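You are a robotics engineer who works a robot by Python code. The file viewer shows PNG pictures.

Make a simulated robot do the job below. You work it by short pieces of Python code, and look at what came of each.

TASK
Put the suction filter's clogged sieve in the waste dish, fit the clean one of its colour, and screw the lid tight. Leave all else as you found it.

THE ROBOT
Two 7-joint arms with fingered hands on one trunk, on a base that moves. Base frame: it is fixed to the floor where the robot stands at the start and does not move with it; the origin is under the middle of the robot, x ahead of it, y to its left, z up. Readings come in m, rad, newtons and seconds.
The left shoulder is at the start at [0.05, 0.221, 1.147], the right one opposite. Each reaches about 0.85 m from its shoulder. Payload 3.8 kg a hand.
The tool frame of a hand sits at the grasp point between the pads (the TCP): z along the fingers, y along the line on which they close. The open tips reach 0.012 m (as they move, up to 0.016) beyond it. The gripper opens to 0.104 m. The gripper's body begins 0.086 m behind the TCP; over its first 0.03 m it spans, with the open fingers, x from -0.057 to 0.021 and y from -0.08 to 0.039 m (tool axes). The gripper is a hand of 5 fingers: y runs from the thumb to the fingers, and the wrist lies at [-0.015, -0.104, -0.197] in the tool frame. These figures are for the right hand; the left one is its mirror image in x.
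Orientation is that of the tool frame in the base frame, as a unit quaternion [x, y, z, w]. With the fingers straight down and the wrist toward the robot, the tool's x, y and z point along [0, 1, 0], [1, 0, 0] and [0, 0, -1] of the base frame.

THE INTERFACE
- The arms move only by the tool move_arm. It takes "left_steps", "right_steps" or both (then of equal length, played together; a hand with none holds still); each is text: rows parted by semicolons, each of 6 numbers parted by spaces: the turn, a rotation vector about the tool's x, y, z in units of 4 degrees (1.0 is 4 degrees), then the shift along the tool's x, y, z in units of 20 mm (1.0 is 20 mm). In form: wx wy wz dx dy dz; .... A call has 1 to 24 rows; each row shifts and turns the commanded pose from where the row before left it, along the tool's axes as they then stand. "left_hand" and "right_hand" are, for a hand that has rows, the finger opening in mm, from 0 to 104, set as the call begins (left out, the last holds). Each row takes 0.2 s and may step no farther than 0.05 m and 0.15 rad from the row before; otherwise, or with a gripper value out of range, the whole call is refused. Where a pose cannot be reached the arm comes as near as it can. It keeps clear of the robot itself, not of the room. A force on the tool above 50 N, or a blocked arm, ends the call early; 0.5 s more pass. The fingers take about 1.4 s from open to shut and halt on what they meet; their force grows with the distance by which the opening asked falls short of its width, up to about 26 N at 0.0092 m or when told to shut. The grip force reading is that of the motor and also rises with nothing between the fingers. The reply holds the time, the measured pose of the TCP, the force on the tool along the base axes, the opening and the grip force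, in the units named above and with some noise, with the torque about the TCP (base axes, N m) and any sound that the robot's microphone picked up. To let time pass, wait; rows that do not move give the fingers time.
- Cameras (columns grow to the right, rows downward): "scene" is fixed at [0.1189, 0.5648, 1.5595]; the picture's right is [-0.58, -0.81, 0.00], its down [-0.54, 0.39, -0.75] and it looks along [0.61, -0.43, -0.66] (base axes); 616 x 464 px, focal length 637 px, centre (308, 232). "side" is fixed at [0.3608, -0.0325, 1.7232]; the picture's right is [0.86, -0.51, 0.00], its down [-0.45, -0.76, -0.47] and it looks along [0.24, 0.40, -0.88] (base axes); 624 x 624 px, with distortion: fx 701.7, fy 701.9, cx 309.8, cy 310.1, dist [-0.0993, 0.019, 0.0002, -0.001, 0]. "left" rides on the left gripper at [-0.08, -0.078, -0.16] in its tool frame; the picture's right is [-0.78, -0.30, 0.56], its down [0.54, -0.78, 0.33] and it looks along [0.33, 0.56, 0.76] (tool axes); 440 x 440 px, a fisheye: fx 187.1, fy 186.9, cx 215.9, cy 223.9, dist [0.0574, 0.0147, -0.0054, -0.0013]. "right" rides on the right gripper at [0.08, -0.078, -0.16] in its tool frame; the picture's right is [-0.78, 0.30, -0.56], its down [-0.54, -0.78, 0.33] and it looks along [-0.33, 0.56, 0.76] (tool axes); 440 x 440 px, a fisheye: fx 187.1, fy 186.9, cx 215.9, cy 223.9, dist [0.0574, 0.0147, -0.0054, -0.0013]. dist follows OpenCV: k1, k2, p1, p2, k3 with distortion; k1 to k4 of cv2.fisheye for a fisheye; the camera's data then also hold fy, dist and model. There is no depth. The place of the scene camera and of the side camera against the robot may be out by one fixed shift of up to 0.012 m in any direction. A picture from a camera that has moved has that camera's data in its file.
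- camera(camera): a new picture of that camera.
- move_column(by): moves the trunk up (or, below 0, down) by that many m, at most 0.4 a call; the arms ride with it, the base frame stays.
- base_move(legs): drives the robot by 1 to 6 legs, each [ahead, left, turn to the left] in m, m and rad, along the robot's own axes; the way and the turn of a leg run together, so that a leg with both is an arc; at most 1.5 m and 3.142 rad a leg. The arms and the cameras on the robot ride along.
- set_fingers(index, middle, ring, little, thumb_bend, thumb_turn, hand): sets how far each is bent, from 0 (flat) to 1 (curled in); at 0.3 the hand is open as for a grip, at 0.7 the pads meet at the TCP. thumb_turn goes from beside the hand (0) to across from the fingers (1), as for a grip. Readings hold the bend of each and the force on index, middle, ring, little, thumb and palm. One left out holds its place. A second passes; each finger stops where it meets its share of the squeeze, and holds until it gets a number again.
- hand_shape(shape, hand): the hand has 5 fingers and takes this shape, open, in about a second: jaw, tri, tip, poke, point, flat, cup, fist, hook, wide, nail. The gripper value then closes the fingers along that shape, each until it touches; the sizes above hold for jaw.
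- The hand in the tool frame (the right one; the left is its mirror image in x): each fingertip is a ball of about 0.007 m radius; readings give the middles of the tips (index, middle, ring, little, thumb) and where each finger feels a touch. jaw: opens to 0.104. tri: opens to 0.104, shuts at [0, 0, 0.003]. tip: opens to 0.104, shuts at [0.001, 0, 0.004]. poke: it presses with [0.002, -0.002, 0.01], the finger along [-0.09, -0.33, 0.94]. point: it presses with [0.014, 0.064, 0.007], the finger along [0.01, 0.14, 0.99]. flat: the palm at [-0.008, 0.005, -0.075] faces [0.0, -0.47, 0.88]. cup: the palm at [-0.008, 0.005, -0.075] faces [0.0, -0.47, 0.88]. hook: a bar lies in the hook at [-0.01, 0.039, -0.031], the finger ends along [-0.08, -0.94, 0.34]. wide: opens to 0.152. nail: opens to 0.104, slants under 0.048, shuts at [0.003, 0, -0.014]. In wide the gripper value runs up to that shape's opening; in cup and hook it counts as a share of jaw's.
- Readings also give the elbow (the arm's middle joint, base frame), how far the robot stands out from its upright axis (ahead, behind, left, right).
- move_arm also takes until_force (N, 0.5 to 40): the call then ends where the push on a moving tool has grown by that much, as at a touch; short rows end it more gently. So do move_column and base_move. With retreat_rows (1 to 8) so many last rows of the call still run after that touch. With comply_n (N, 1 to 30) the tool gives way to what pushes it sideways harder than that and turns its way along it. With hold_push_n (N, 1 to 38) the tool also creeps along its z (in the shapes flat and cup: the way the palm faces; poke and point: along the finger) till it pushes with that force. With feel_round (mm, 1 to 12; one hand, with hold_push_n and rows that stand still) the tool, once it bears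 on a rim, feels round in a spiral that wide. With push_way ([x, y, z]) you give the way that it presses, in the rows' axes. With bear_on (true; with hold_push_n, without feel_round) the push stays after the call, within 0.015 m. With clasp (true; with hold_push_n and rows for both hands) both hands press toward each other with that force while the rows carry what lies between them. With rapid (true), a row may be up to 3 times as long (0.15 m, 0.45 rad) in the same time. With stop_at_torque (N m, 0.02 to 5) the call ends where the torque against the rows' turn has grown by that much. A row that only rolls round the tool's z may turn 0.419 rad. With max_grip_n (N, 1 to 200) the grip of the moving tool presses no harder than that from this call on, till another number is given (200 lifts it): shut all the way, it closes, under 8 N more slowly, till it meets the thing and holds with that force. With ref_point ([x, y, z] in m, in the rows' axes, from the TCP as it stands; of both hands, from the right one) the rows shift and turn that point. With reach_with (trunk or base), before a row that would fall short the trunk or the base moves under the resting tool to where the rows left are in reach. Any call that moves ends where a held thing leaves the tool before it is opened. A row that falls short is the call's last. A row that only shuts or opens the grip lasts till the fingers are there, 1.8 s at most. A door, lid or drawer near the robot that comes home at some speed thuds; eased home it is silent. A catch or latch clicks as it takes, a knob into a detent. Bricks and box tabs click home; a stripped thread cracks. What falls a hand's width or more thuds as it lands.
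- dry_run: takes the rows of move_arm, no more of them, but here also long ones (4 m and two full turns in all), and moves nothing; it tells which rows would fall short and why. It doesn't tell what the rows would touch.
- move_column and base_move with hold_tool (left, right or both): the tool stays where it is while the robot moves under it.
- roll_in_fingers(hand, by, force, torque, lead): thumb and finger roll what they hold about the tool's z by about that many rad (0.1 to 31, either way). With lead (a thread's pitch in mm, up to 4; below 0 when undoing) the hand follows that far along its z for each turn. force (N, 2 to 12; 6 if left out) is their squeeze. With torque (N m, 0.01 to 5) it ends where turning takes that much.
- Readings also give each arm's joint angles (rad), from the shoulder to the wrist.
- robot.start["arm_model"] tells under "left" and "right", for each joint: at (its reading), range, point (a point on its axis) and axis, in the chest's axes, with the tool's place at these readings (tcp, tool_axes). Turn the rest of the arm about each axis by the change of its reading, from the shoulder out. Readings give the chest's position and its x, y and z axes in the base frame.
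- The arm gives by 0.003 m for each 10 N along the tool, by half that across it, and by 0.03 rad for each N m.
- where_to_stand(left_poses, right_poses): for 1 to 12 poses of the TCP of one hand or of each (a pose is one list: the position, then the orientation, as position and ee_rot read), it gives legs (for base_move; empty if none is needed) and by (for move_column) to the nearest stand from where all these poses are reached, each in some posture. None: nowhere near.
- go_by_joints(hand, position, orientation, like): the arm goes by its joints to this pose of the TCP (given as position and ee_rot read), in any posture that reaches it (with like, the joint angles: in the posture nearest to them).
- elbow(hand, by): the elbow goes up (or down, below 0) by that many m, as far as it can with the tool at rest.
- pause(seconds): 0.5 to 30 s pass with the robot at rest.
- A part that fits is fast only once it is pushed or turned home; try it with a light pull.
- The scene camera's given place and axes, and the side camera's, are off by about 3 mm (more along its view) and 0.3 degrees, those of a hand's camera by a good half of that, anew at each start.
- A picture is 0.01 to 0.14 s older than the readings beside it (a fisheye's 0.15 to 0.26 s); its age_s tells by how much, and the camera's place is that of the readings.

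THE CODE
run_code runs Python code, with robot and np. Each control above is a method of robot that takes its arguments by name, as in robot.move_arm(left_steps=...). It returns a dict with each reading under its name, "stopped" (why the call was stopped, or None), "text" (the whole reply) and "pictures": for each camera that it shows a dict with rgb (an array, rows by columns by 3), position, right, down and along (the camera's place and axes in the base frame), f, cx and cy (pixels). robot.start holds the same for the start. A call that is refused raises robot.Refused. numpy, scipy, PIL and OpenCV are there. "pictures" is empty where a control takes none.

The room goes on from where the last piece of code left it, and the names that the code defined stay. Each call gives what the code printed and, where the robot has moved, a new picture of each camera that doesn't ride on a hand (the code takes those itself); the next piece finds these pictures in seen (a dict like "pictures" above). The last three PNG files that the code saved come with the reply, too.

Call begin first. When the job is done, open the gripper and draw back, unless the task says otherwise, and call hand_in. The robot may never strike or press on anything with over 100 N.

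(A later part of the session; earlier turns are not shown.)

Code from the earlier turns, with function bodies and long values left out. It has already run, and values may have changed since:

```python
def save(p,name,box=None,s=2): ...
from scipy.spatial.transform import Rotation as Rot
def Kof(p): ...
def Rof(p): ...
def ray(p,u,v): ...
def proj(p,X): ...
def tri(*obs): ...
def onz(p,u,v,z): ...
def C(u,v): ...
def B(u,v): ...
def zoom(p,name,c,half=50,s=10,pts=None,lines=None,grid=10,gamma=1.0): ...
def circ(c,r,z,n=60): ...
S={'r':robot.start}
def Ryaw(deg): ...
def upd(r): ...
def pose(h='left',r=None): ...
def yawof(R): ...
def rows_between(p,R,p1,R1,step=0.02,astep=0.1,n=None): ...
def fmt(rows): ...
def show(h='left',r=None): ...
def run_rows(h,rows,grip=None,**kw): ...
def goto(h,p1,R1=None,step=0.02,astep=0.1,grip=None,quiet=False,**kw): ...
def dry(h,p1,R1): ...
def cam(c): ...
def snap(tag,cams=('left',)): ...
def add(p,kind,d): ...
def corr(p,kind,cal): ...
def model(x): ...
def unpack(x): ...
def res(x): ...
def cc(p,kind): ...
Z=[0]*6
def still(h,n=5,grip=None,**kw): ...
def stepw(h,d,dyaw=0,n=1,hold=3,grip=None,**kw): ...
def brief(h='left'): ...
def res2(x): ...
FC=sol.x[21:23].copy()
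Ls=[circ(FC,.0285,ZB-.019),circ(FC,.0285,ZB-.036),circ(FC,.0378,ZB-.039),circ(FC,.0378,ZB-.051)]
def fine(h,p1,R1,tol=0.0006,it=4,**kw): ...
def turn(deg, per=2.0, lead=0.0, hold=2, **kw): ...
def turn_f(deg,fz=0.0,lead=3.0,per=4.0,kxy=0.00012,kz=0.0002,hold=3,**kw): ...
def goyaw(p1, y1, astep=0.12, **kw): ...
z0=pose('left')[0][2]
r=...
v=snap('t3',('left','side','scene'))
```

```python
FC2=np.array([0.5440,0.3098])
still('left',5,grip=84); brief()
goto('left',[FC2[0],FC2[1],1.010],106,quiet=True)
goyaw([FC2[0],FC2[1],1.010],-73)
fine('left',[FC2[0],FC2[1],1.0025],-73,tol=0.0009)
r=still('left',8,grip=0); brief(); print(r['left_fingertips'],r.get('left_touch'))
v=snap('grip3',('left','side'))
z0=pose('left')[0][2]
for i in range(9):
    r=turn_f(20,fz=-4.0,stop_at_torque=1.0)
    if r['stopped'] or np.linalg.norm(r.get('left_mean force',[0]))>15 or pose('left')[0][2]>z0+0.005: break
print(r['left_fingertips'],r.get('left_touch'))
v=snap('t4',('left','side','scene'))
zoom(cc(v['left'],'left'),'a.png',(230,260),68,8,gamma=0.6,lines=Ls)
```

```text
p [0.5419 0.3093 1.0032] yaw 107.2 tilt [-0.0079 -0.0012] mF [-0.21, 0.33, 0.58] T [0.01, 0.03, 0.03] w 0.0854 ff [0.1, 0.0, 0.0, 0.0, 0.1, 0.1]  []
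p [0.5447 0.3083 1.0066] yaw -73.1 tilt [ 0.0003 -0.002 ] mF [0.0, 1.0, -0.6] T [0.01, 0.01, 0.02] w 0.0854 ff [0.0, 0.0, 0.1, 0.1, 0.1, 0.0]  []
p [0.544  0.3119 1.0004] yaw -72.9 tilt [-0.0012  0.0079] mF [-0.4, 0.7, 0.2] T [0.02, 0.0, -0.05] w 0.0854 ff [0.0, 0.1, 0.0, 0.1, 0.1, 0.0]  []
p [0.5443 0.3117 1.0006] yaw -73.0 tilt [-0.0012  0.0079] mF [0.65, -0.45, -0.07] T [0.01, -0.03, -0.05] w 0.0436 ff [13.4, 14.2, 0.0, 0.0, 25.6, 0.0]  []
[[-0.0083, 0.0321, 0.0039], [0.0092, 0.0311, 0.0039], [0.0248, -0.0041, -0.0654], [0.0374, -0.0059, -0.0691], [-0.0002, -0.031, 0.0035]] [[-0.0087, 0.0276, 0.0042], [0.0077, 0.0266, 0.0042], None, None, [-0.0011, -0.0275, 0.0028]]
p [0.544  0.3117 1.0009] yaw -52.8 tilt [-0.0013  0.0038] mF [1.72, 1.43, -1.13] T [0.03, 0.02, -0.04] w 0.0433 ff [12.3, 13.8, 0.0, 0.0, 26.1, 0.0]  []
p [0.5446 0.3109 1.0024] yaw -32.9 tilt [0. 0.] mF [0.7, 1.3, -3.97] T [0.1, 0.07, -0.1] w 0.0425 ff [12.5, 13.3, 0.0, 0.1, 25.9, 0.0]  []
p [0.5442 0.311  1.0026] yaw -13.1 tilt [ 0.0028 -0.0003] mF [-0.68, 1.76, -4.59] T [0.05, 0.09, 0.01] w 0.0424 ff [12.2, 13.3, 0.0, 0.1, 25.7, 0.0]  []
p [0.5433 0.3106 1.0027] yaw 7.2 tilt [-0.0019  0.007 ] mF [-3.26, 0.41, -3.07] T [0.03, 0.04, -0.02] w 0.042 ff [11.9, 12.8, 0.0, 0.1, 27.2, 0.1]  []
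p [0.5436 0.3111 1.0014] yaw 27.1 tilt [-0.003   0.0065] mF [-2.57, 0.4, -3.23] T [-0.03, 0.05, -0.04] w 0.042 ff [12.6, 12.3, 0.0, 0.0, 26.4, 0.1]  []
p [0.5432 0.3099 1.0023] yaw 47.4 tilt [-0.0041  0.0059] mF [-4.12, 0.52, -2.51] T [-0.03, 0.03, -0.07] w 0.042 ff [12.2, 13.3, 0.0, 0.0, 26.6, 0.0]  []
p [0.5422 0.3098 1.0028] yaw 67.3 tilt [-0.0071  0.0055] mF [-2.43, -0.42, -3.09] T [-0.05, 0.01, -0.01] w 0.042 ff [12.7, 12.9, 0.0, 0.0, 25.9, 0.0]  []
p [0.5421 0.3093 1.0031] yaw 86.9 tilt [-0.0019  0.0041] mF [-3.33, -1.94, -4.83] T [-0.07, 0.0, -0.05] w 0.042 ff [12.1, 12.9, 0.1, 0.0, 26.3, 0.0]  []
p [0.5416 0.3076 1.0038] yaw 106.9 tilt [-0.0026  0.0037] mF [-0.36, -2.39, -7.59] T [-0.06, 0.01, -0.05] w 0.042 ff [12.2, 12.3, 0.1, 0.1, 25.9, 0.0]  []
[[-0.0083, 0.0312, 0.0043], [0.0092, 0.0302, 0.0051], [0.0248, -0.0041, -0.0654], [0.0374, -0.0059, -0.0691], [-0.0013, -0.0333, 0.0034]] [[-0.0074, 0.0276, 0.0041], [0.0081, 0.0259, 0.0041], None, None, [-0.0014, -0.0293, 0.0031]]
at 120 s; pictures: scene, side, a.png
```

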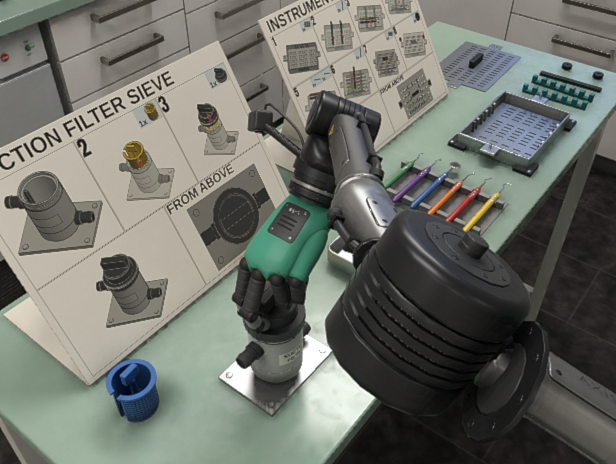

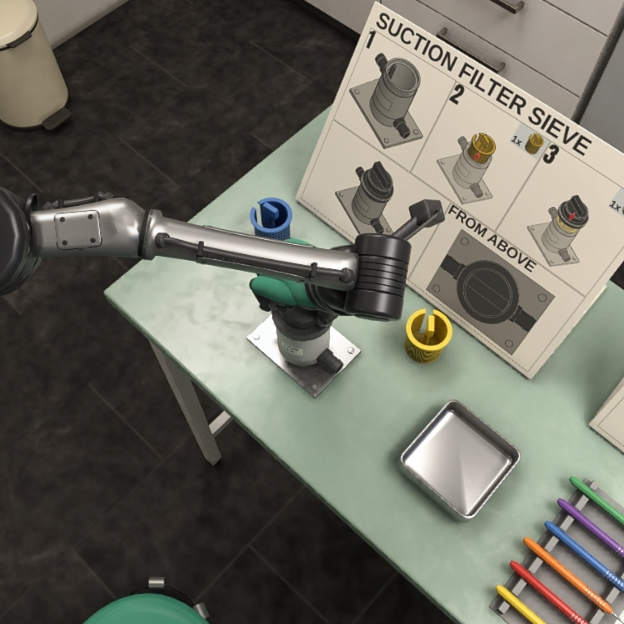

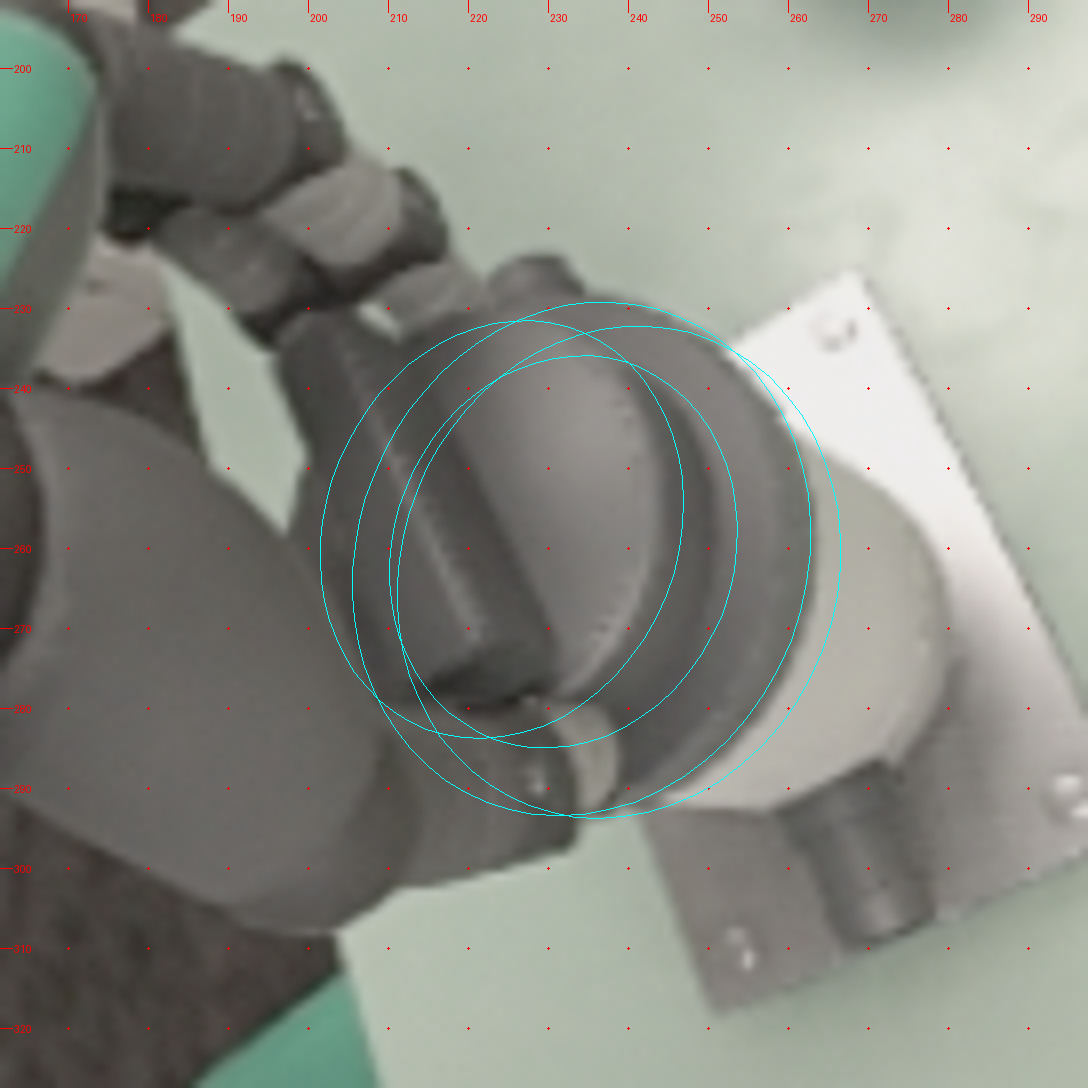

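```python
still('left',5,grip=84); brief()
goto('left',[FC2[0],FC2[1],1.012],106,quiet=True)
v=snap('open4',('scene',))
goyaw([FC2[0],FC2[1],1.012],-73)
fine('left',[0.545,0.3098,1.0035],-73,tol=0.0009)
r=still('left',8,grip=0); brief(); print(r['left_fingertips'],r.get('left_touch'))
zoom(cc(v['scene'],'scene'),'b.png',(272,330),55,10,gamma=0.6,lines=Ls[2:])
v=snap('grip4',('left','side'))
z0=pose('left')[0][2]
for i in range(9):
    r=turn_f(20,fz=-4.0,stop_at_torque=1.0)
    if r['stopped'] or np.linalg.norm(r.get('left_mean force',[0]))>15 or pose('left')[0][2]>z0+0.005: break
print(r['left_fingertips'],r.get('left_touch'))
v=snap('t5',('left','side','scene'))
zoom(cc(v['left'],'left'),'a.png',(230,260),68,8,gamma=0.6,lines=Ls)
```

```text
p [0.5423 0.3094 1.0028] yaw 107.0 tilt [-0.0006  0.004 ] mF [-0.39, -0.04, 0.24] T [-0.01, 0.0, 0.0] w 0.0853 ff [0.0, 0.0, 0.0, 0.1, 0.0, 0.0]  []
p [0.5446 0.3099 1.013 ] yaw -72.6 tilt [ 0.0065 -0.003 ] mF [-0.5, 0.0, -0.1] T [0.02, 0.04, 0.02] w 0.0853 ff [0.0, 0.0, 0.0, 0.0, 0.0, 0.1]  []
p [0.5458 0.3103 1.0037] yaw -73.1 tilt [-0.0026  0.0037] mF [0.2, -0.2, 0.8] T [0.01, 0.04, 0.01] w 0.0853 ff [0.1, 0.1, 0.1, 0.1, 0.1, 0.0]  []
p [0.5446 0.3094 1.0034] yaw -73.1 tilt [-0.0023  0.0017] mF [0.65, -0.31, 0.03] T [0.0, -0.02, 0.04] w 0.044 ff [12.8, 13.7, 0.1, 0.0, 25.7, 0.0]  []
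[[-0.0093, 0.0325, 0.0037], [0.009, 0.0314, 0.004], [0.0252, -0.0039, -0.0658], [0.0364, -0.0059, -0.0711], [-0.0002, -0.0326, 0.003]] [[-0.0083, 0.0282, 0.004], [0.0064, 0.0274, 0.0037], None, None, [-0.0003, -0.0286, 0.002]]
p [0.5444 0.3097 1.0038] yaw -52.7 tilt [ 0.0006 -0.0019] mF [0.39, 1.16, -0.92] T [0.05, 0.06, -0.01] w 0.0435 ff [12.7, 12.7, 0.0, 0.2, 26.2, 0.1]  []
p [0.5451 0.3121 1.0038] yaw -32.9 tilt [-0.0016 -0.0054] mF [0.0, 1.53, -3.18] T [0.06, 0.01, 0.02] w 0.0433 ff [12.6, 12.6, 0.0, 0.0, 25.9, 0.0]  []
p [0.5447 0.3119 1.004 ] yaw -12.8 tilt [ 0.0012 -0.0016] mF [-2.99, 1.36, -3.4] T [0.0, -0.02, -0.02] w 0.0421 ff [12.3, 12.3, 0.0, 0.0, 27.8, 0.1]  []
p [0.5447 0.3118 1.0048] yaw 7.2 tilt [ 0.0043 -0.0011] mF [-0.72, 1.44, -3.84] T [0.0, -0.01, -0.06] w 0.0421 ff [13.3, 12.9, 0.0, 0.0, 25.8, 0.0]  []
p [0.5434 0.311  1.0053] yaw 27.3 tilt [ 0.0007 -0.0027] mF [-2.98, 2.49, -4.1] T [0.04, 0.03, -0.04] w 0.0421 ff [12.8, 12.8, 0.1, 0.0, 26.4, 0.0]  []
p [0.5429 0.3107 1.0054] yaw 47.2 tilt [ 0.0037 -0.0015] mF [-4.39, 1.53, -2.38] T [0.06, -0.01, -0.08] w 0.0422 ff [12.6, 12.7, 0.1, 0.0, 26.8, 0.0]  []
p [0.5446 0.311  1.0043] yaw 66.9 tilt [-0.002   0.0004] mF [-4.61, -1.1, -4.77] T [0.05, 0.04, -0.03] w 0.0422 ff [12.5, 12.3, 0.0, 0.0, 26.9, 0.0]  []
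p [0.5418 0.3105 1.0064] yaw 86.8 tilt [-0.004   0.0001] mF [-4.56, -1.36, -4.57] T [0.05, 0.03, -0.01] w 0.0421 ff [12.7, 13.1, 0.0, 0.0, 26.7, 0.0]  []
p [0.542  0.31   1.0065] yaw 106.9 tilt [0.0034 0.0045] mF [-2.17, -2.39, -2.96] T [0.0, 0.04, -0.03] w 0.0419 ff [13.1, 13.4, 0.0, 0.0, 27.0, 0.0]  []
[[-0.0075, 0.0313, 0.0036], [0.0084, 0.0301, 0.0042], [0.0252, -0.0039, -0.0658], [0.0364, -0.0059, -0.0711], [0.0003, -0.0328, 0.0028]] [[-0.0079, 0.0268, 0.0038], [0.0068, 0.0261, 0.0039], None, None, [-0.0004, -0.0291, 0.0017]]
at 153 s; pictures: scene, side, b.png, a.png
```

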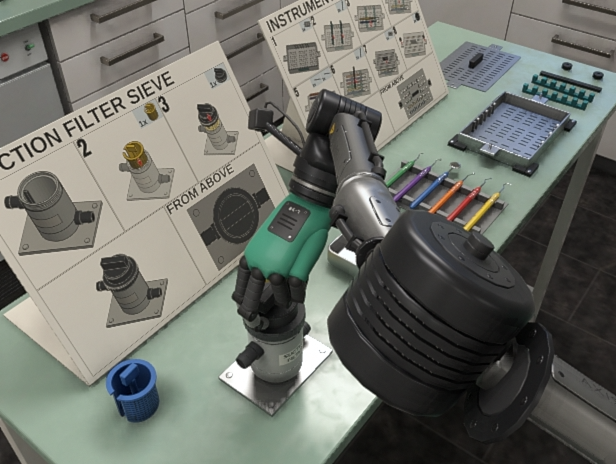

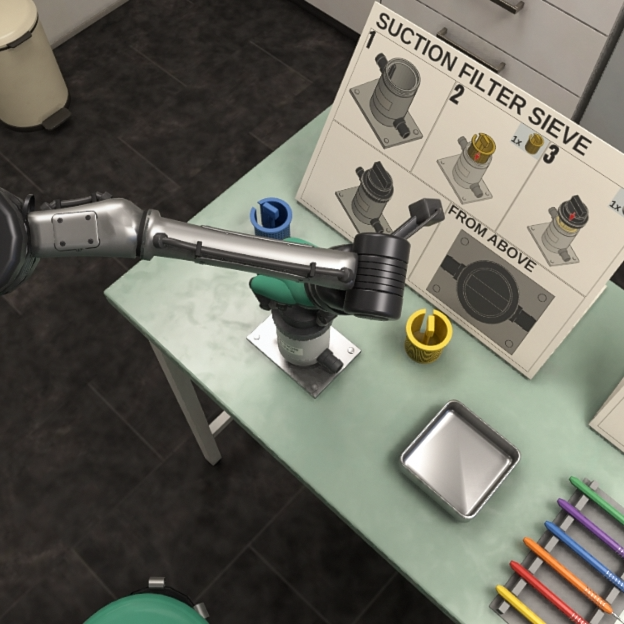

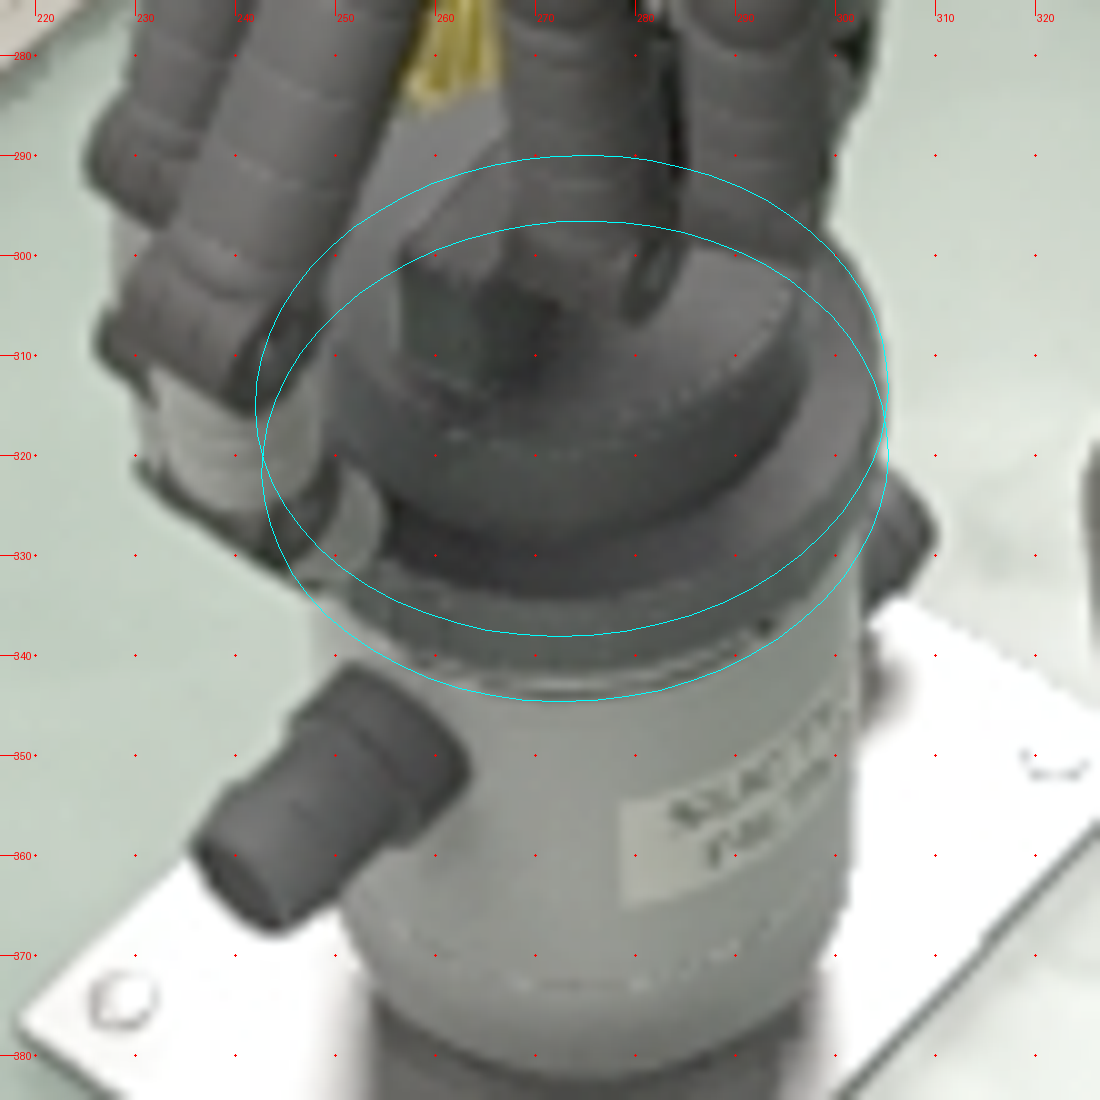

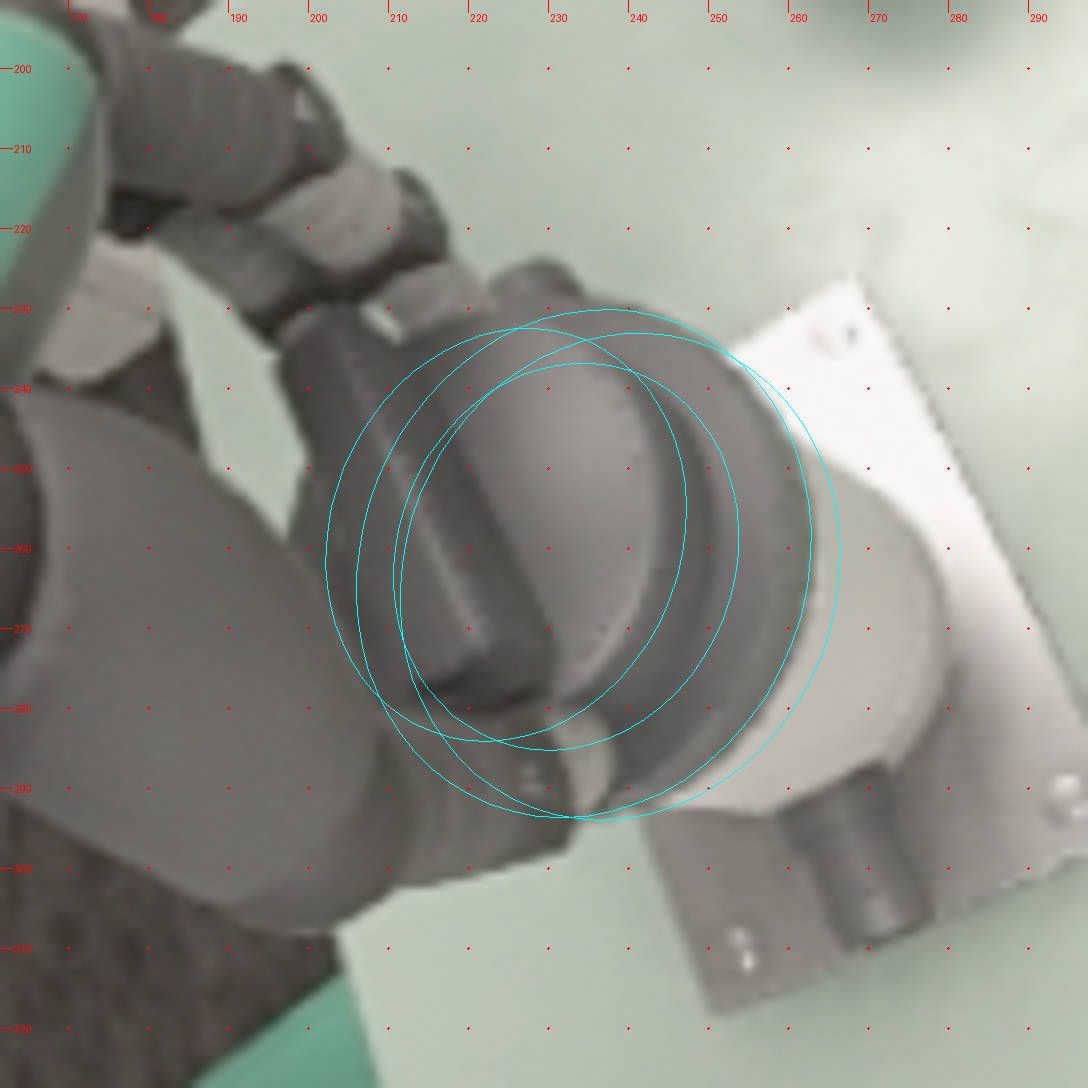

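```python
still('left',5,grip=84); brief()
goto('left',[FC2[0],FC2[1],1.014],106,quiet=True)
v=snap('open5',('scene',))
goyaw([FC2[0],FC2[1],1.014],-73)
fine('left',[0.545,0.3098,1.0055],-73,tol=0.0009)
r=still('left',8,grip=0); brief(); print(r['left_fingertips'],r.get('left_touch'))
zoom(cc(v['scene'],'scene'),'b.png',(272,330),55,10,gamma=0.6,lines=Ls[2:])
v=snap('grip5',('left','side'))
z0=pose('left')[0][2]
for i in range(9):
    r=turn_f(20,fz=-5.0,stop_at_torque=1.0)
    if r['stopped'] or np.linalg.norm(r.get('left_mean force',[0]))>15 or pose('left')[0][2]>z0+0.005: break
print(r['left_fingertips'],r.get('left_touch'))
v=snap('t6',('left','side','scene'))
zoom(cc(v['left'],'left'),'a.png',(230,260),68,8,gamma=0.6,lines=Ls)
```

```text
p [0.5418 0.3104 1.0067] yaw 107.0 tilt [0.0037 0.0026] mF [-0.48, 0.07, -0.07] T [0.03, 0.02, 0.03] w 0.0853 ff [0.0, 0.0, 0.1, 0.1, 0.0, 0.0]  []
p [0.5444 0.308  1.0138] yaw -72.8 tilt [-0.0006  0.004 ] mF [0.3, -0.9, 0.1] T [-0.02, 0.0, 0.03] w 0.0853 ff [0.0, 0.0, 0.0, 0.1, 0.1, 0.1]  []
p [0.545  0.3104 1.0049] yaw -73.3 tilt [-0.002  -0.0003] mF [0.5, 0.1, 1.3] T [-0.05, -0.02, 0.0] w 0.0853 ff [0.0, 0.0, 0.1, 0.0, 0.1, 0.0]  []
p [0.545  0.3099 1.0044] yaw -73.3 tilt [ 0.0003 -0.002 ] mF [0.55, -0.47, -0.11] T [-0.03, -0.03, -0.03] w 0.0434 ff [13.7, 12.3, 0.0, 0.1, 25.8, 0.0]  []
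[[-0.01, 0.032, 0.004], [0.0103, 0.0306, 0.0042], [0.0244, -0.0048, -0.0655], [0.0371, -0.006, -0.0713], [0.0004, -0.0325, 0.0028]] [[-0.0074, 0.0286, 0.0038], [0.0079, 0.0269, 0.0038], None, None, [0.0003, -0.0284, 0.0025]]
p [0.5453 0.3104 1.0048] yaw -53.5 tilt [ 0.0013 -0.0038] mF [-1.56, -0.14, -2.79] T [-0.01, -0.02, -0.04] w 0.0431 ff [13.0, 11.3, 0.1, 0.0, 25.8, 0.0]  []
p [0.5455 0.3104 1.0068] yaw -33.2 tilt [ 0.0027 -0.0008] mF [-1.54, 0.67, -3.22] T [0.02, -0.03, -0.03] w 0.043 ff [12.8, 11.7, 0.0, 0.1, 26.3, 0.1]  []
p [0.5452 0.3105 1.007 ] yaw -13.2 tilt [0.0088 0.0018] mF [-2.06, 1.68, -3.56] T [-0.01, 0.01, -0.07] w 0.0429 ff [12.3, 11.4, 0.0, 0.0, 26.7, 0.1]  []
p [0.5451 0.3107 1.0071] yaw 7.1 tilt [0. 0.] mF [-2.18, 2.01, -5.01] T [0.03, -0.05, -0.02] w 0.043 ff [13.5, 13.3, 0.0, 0.0, 27.4, 0.0]  []
p [0.5453 0.3111 1.0065] yaw 26.8 tilt [ 0.0079 -0.0025] mF [-3.71, 2.24, -3.6] T [0.0, 0.01, -0.04] w 0.0428 ff [12.8, 12.7, 0.0, 0.0, 27.1, 0.1]  []
p [0.543  0.3117 1.0067] yaw 46.8 tilt [ 0.0082 -0.0011] mF [-4.38, 1.74, -3.87] T [0.01, 0.05, -0.08] w 0.0428 ff [13.5, 12.9, 0.1, 0.1, 26.4, 0.1]  []
p [0.5425 0.3112 1.007 ] yaw 66.9 tilt [0.0043 0.0012] mF [-4.24, 0.68, -5.61] T [0.02, 0.05, -0.03] w 0.0426 ff [13.3, 13.5, 0.0, 0.0, 26.4, 0.0]  []
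p [0.5424 0.3099 1.0069] yaw 86.6 tilt [ 0.006  -0.0002] mF [-5.47, -1.68, -5.85] T [0.03, 0.03, -0.04] w 0.0426 ff [13.2, 12.9, 0.0, 0.0, 26.9, 0.0]  []
p [0.5409 0.3101 1.0075] yaw 106.7 tilt [0.0056 0.0029] mF [-4.26, -1.8, -4.79] T [0.04, 0.05, -0.05] w 0.0426 ff [13.9, 13.1, 0.1, 0.0, 25.8, 0.0]  []
[[-0.0083, 0.0303, 0.0045], [0.0096, 0.0294, 0.0042], [0.0253, -0.0043, -0.0641], [0.0371, -0.006, -0.0713], [-0.001, -0.0336, 0.004]] [[-0.0078, 0.0259, 0.0042], [0.0069, 0.0252, 0.0043], None, None, [-0.0017, -0.0283, 0.0022]]
at 184 s; pictures: scene, side, b.png, a.png
```

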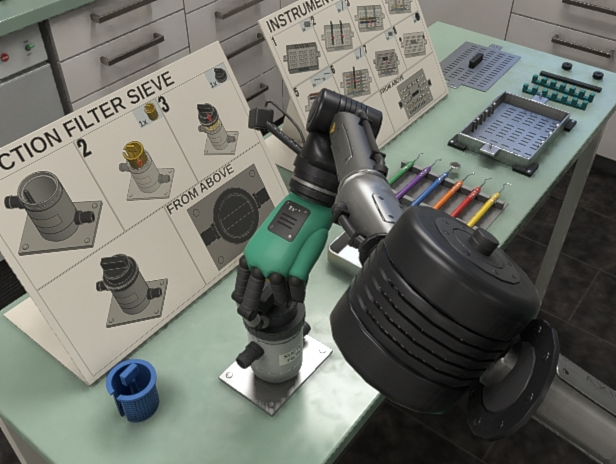

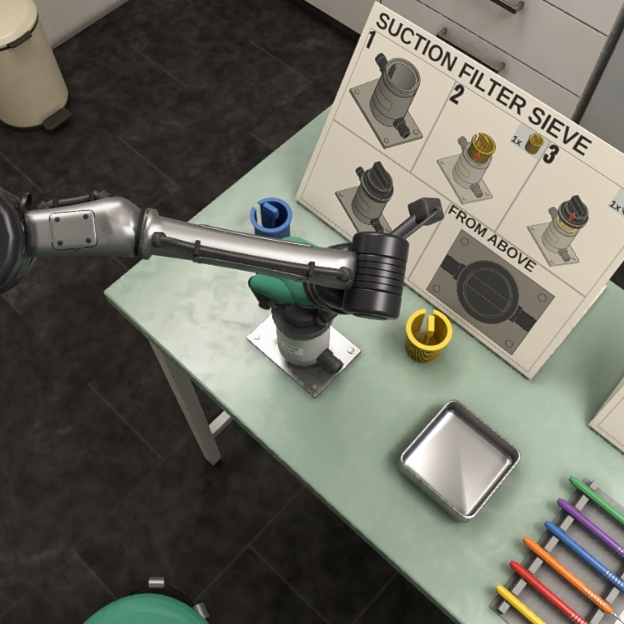

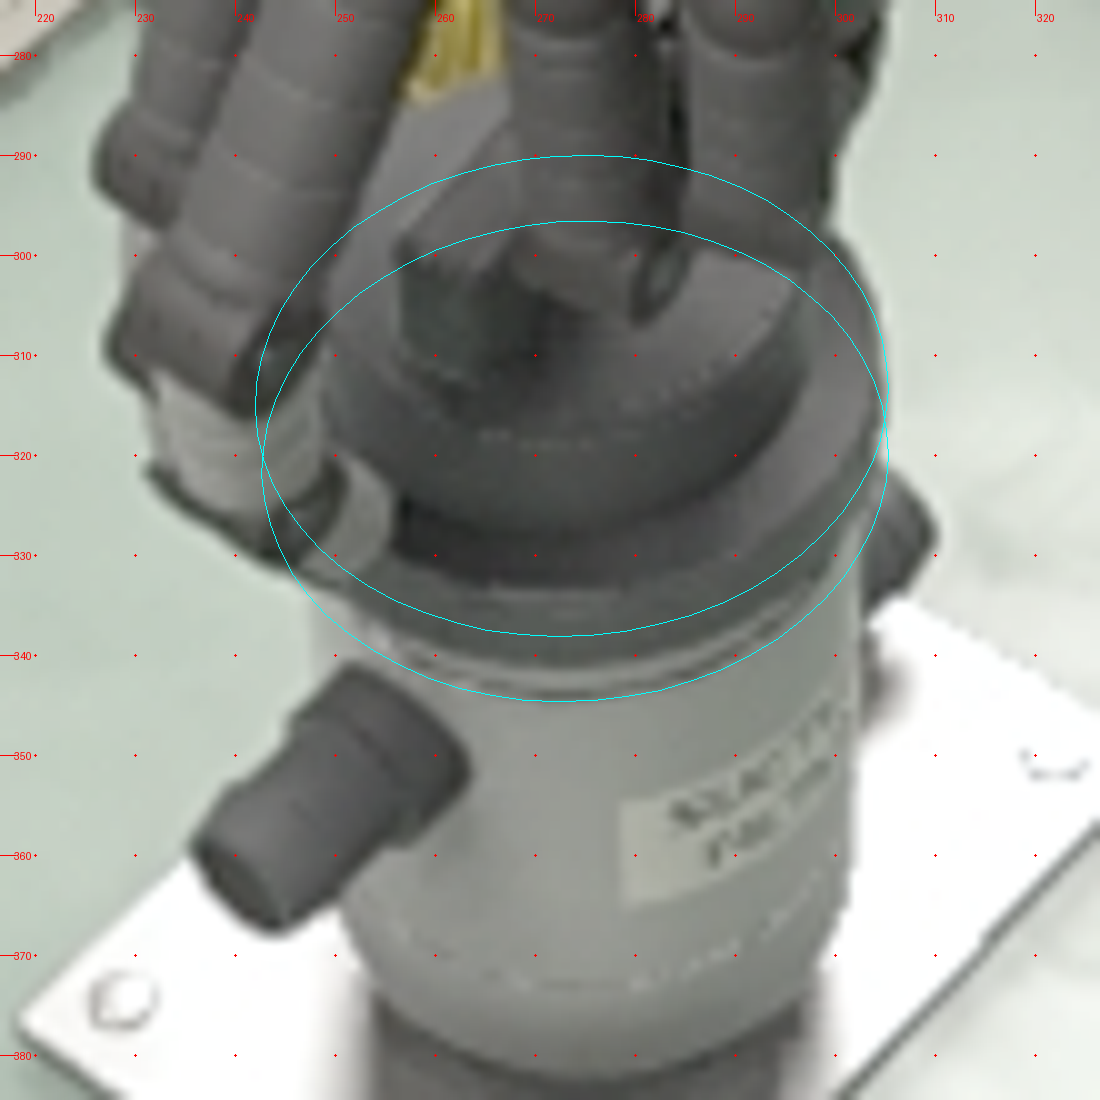

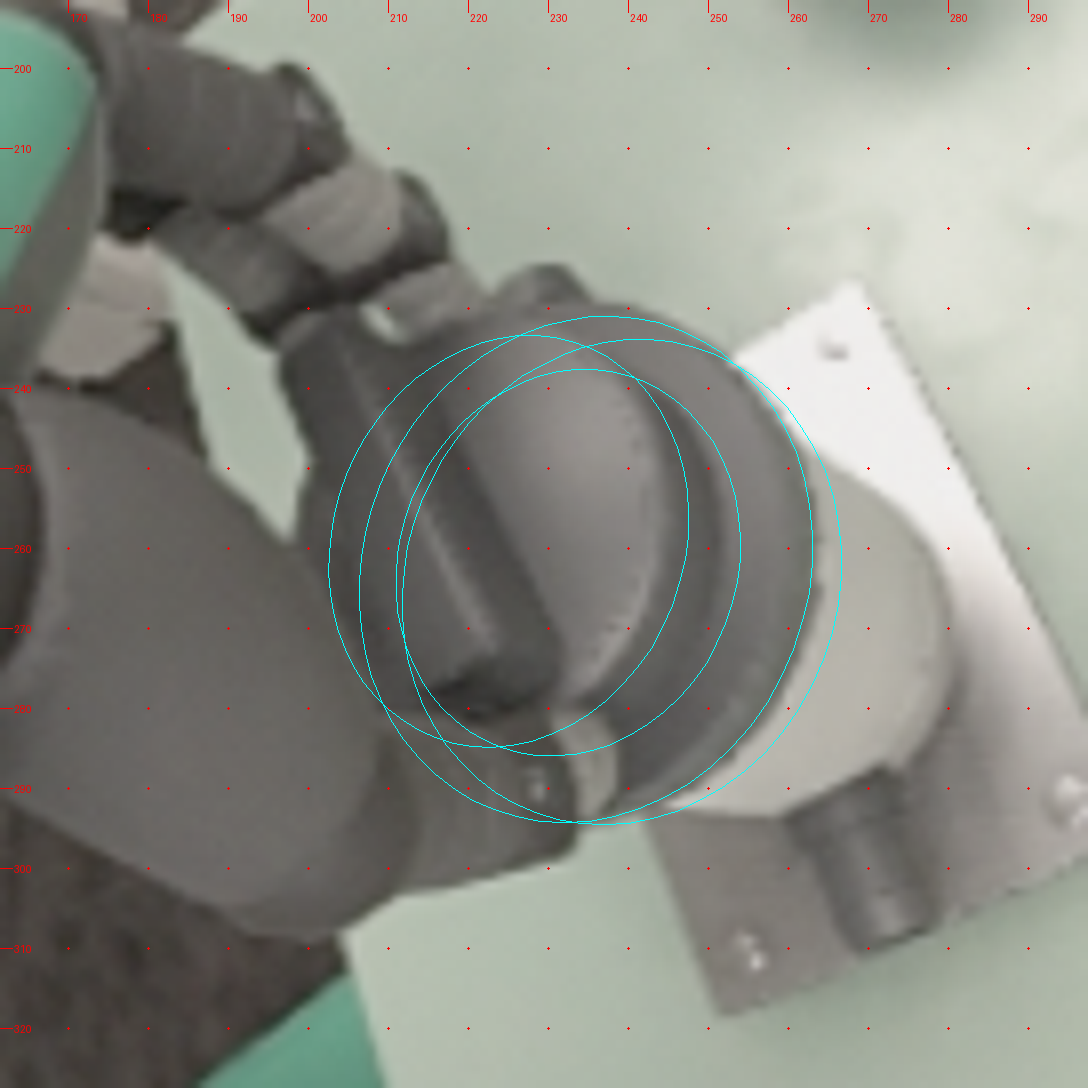

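```python
def null_xy(n=3,k=0.00018,fz=None,kz=0.0002):
    for i in range(n):
        F=np.array(S['r'].get('left_mean force',S['r']['left_force']))
        stepw('left',[F[0]*k,F[1]*k,0 if fz is None else (F[2]-fz)*kz],hold=4); brief()
still('left',4); null_xy(3)
for i in range(6):
    r=stepw('left',[0,0,0.001],hold=4); brief()
    if r['left_mean force'][2]<-9: break
v=snap('t7',('left','side','scene'))
zoom(cc(v['scene'],'scene'),'b.png',(272,330),55,10,gamma=0.6,lines=Ls[2:])
```

```text
p [0.5409 0.3102 1.0075] yaw 106.8 tilt [0.0056 0.0029] mF [-3.98, -1.6, -4.49] T [0.01, 0.03, 0.02] w 0.0426 ff [13.4, 12.9, 0.1, 0.1, 26.2, 0.0]  []
p [0.5407 0.3102 1.0075] yaw 106.7 tilt [0.0037 0.0026] mF [-0.7, -1.64, -4.57] T [0.05, 0.04, 0.02] w 0.0426 ff [13.3, 12.3, 0.0, 0.0, 26.5, 0.0]  []
p [0.5407 0.3102 1.0075] yaw 106.8 tilt [-0.0003  0.002 ] mF [0.19, -2.53, -3.79] T [0.02, 0.01, -0.05] w 0.0426 ff [13.2, 12.2, 0.0, 0.0, 26.6, 0.1]  []
p [0.5407 0.3102 1.0076] yaw 106.8 tilt [-0.0003  0.002 ] mF [-0.15, -2.66, -5.73] T [0.0, 0.03, 0.0] w 0.0426 ff [12.7, 12.0, 0.0, 0.1, 25.9, 0.0]  []
p [0.5407 0.3102 1.0077] yaw 106.8 tilt [-0.0023  0.0017] mF [0.38, -2.93, -7.32] T [0.04, 0.03, 0.01] w 0.0426 ff [12.6, 12.1, 0.0, 0.0, 26.2, 0.0]  []
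p [0.5407 0.3102 1.0078] yaw 106.8 tilt [-0.0023  0.0017] mF [0.01, -2.91, -9.3] T [0.03, 0.01, 0.04] w 0.0426 ff [12.5, 12.2, 0.0, 0.0, 26.3, 0.1]  []
at 192 s; pictures: scene, side, b.png
```

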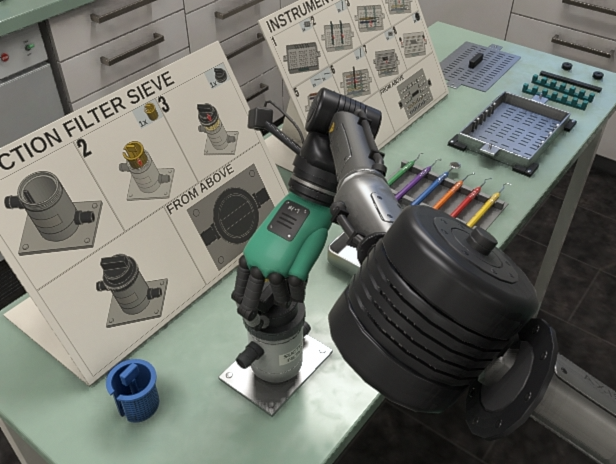

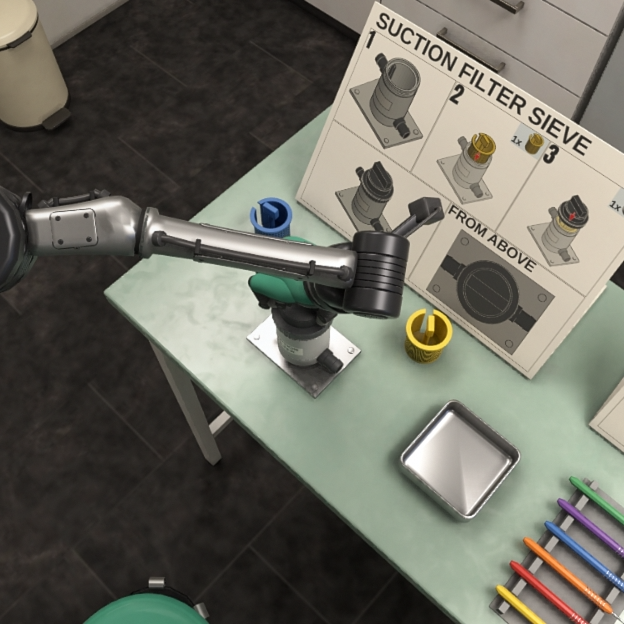

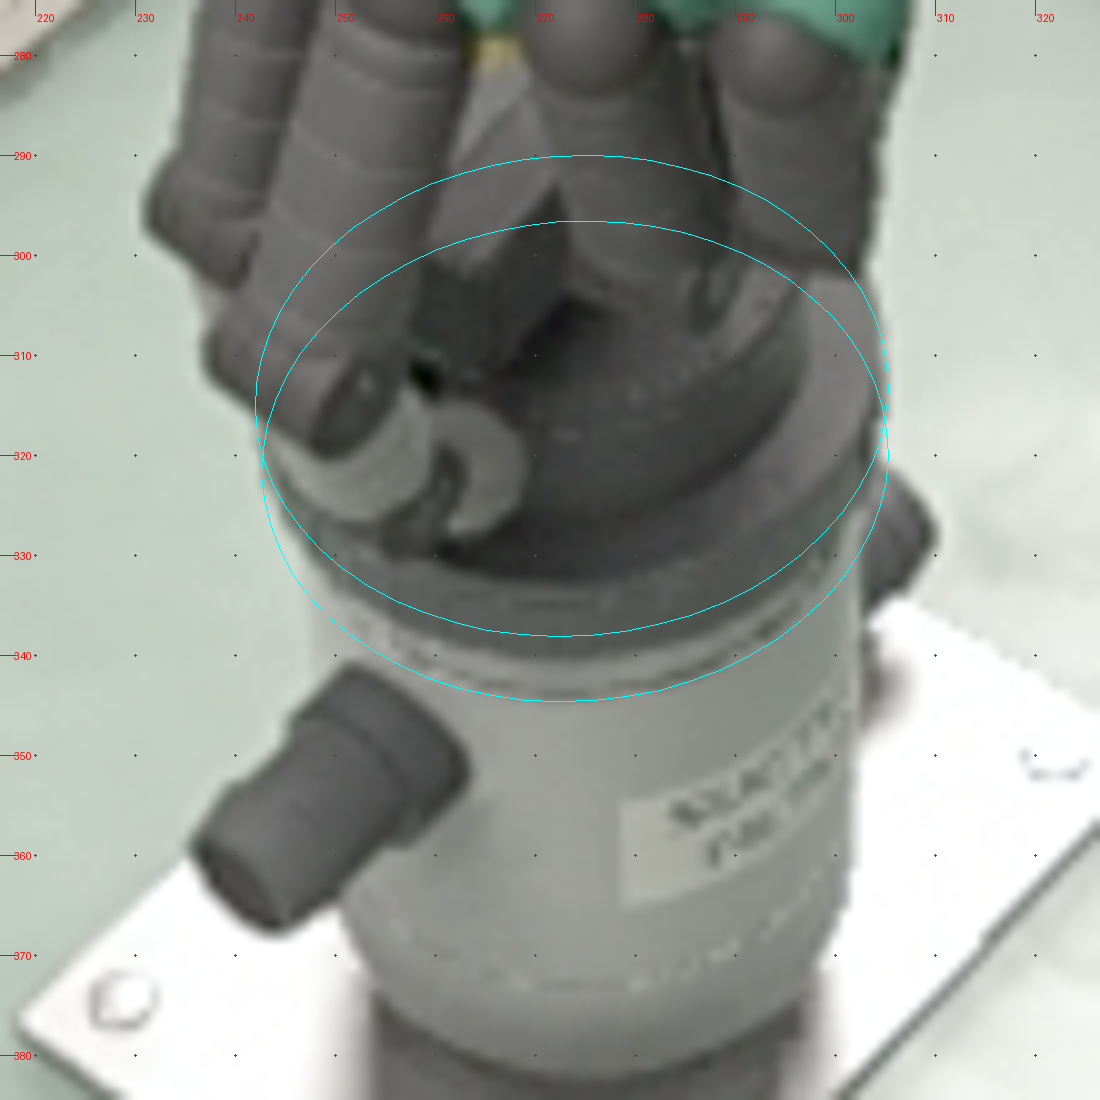

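```python
stepw('left',[0,0,-0.0035],hold=3); brief()
still('left',5,grip=84); brief()
goto('left',[FC2[0],FC2[1],1.016],106,quiet=True)
goyaw([FC2[0],FC2[1],1.016],-73)
fine('left',[0.545,0.3098,1.007],-73,tol=0.0009)
r=still('left',8,grip=0); brief(); print(r['left_fingertips'],r.get('left_touch'))
v=snap('grip6',('left','side'))
z0=pose('left')[0][2]
for i in range(9):
    r=turn_f(20,fz=-5.0,stop_at_torque=1.0)
    if r['stopped'] or np.linalg.norm(r.get('left_mean force',[0]))>15 or pose('left')[0][2]>z0+0.005: break
print(r['left_fingertips'],r.get('left_touch'))
v=snap('t8',('left','side','scene'))
zoom(cc(v['scene'],'scene'),'b.png',(272,330),55,10,gamma=0.6,lines=Ls[2:])
```

```text
p [0.5407 0.3102 1.0075] yaw 106.8 tilt [-0.0003  0.002 ] mF [0.08, -2.54, -4.01] T [0.04, 0.03, 0.02] w 0.0426 ff [12.6, 12.4, 0.0, 0.1, 25.9, 0.0]  []
p [0.5408 0.3104 1.007 ] yaw 106.8 tilt [0.0017 0.0023] mF [0.35, -0.45, -0.44] T [-0.02, -0.01, -0.02] w 0.0838 ff [0.1, 0.0, 0.1, 0.1, 0.0, 0.1]  []
p [0.544  0.31   1.0153] yaw -73.2 tilt [-0.0031 -0.0065] mF [-0.1, 0.5, -0.1] T [0.04, 0.02, 0.0] w 0.0838 ff [0.1, 0.0, 0.0, 0.0, 0.0, 0.0]  []
p [0.5442 0.3099 1.0069] yaw -73.1 tilt [0.002  0.0003] mF [-0.5, -0.8, 0.6] T [-0.02, 0.02, 0.02] w 0.0838 ff [0.1, 0.0, 0.0, 0.0, 0.0, 0.0]  []
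p [0.5458 0.3093 1.0064] yaw -73.2 tilt [0. 0.] mF [-0.37, -0.16, -0.01] T [-0.01, 0.03, -0.09] w 0.0446 ff [12.4, 11.4, 0.1, 0.0, 25.8, 0.1]  []
[[-0.0089, 0.0321, 0.0031], [0.0107, 0.0314, 0.0038], [0.0244, -0.0045, -0.0648], [0.0373, -0.0053, -0.071], [0.0002, -0.0323, 0.0026]] [[-0.0081, 0.028, 0.0038], [0.008, 0.0262, 0.0024], None, None, [0.0001, -0.0278, 0.0012]]
p [0.5461 0.3092 1.0069] yaw -53.0 tilt [-0.0019 -0.0006] mF [-2.87, 1.55, -2.27] T [-0.02, -0.07, -0.02] w 0.0431 ff [12.0, 12.2, 0.0, 0.1, 26.3, 0.0]  []
p [0.5451 0.3101 1.0065] yaw -32.9 tilt [-0.0035 -0.0019] mF [-2.34, 2.37, -1.75] T [0.02, -0.02, -0.08] w 0.043 ff [11.7, 12.4, 0.0, 0.0, 26.7, 0.0]  []
p [0.5444 0.3114 1.0072] yaw -12.8 tilt [0.0006 0.0056] mF [-2.78, 2.08, -3.42] T [-0.01, -0.05, -0.02] w 0.0432 ff [11.8, 12.6, 0.1, 0.1, 26.6, 0.0]  []
p [0.5439 0.3115 1.0076] yaw 7.1 tilt [-0.0013 -0.0015] mF [-2.82, 2.19, -4.09] T [0.06, -0.05, -0.06] w 0.0427 ff [11.8, 11.4, 0.0, 0.1, 26.0, 0.0]  []
p [0.5434 0.3101 1.0091] yaw 26.8 tilt [0. 0.] mF [-2.98, -0.19, -5.08] T [0.03, -0.1, -0.06] w 0.0422 ff [11.3, 12.0, 0.0, 0.1, 26.9, 0.1]  []
p [0.544  0.3099 1.0084] yaw 46.8 tilt [ 0.0019 -0.0007] mF [-2.71, -0.6, -5.27] T [0.09, -0.01, 0.01] w 0.0422 ff [12.0, 13.4, 0.0, 0.0, 26.9, 0.1]  []
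p [0.5436 0.3097 1.0085] yaw 66.7 tilt [-0.0035  0.0028] mF [-5.04, 0.41, -3.85] T [0.06, -0.01, -0.02] w 0.0423 ff [12.1, 13.7, 0.0, 0.1, 26.7, 0.0]  []
p [0.5413 0.3096 1.0087] yaw 87.0 tilt [-0.004   0.0001] mF [-5.7, 0.18, -7.32] T [0.07, 0.06, -0.02] w 0.0423 ff [12.4, 13.2, 0.0, 0.0, 26.2, 0.0]  []
p [0.5422 0.3093 1.0105] yaw 107.1 tilt [-0.0023  0.0017] mF [-0.14, -0.1, -0.65] T [0.02, 0.0, 0.02] w 0.0425 ff [13.6, 13.9, 0.0, 0.0, 26.6, 0.1]  []
[[-0.0084, 0.031, 0.0034], [0.009, 0.0302, 0.0042], [0.0244, -0.0045, -0.0648], [0.0373, -0.0053, -0.071], [-0.0024, -0.0333, 0.0031]] [[-0.0085, 0.0268, 0.0036], [0.0071, 0.0255, 0.0042], None, None, [-0.0017, -0.0288, 0.0021]]
at 223 s; pictures: scene, side, b.png
```

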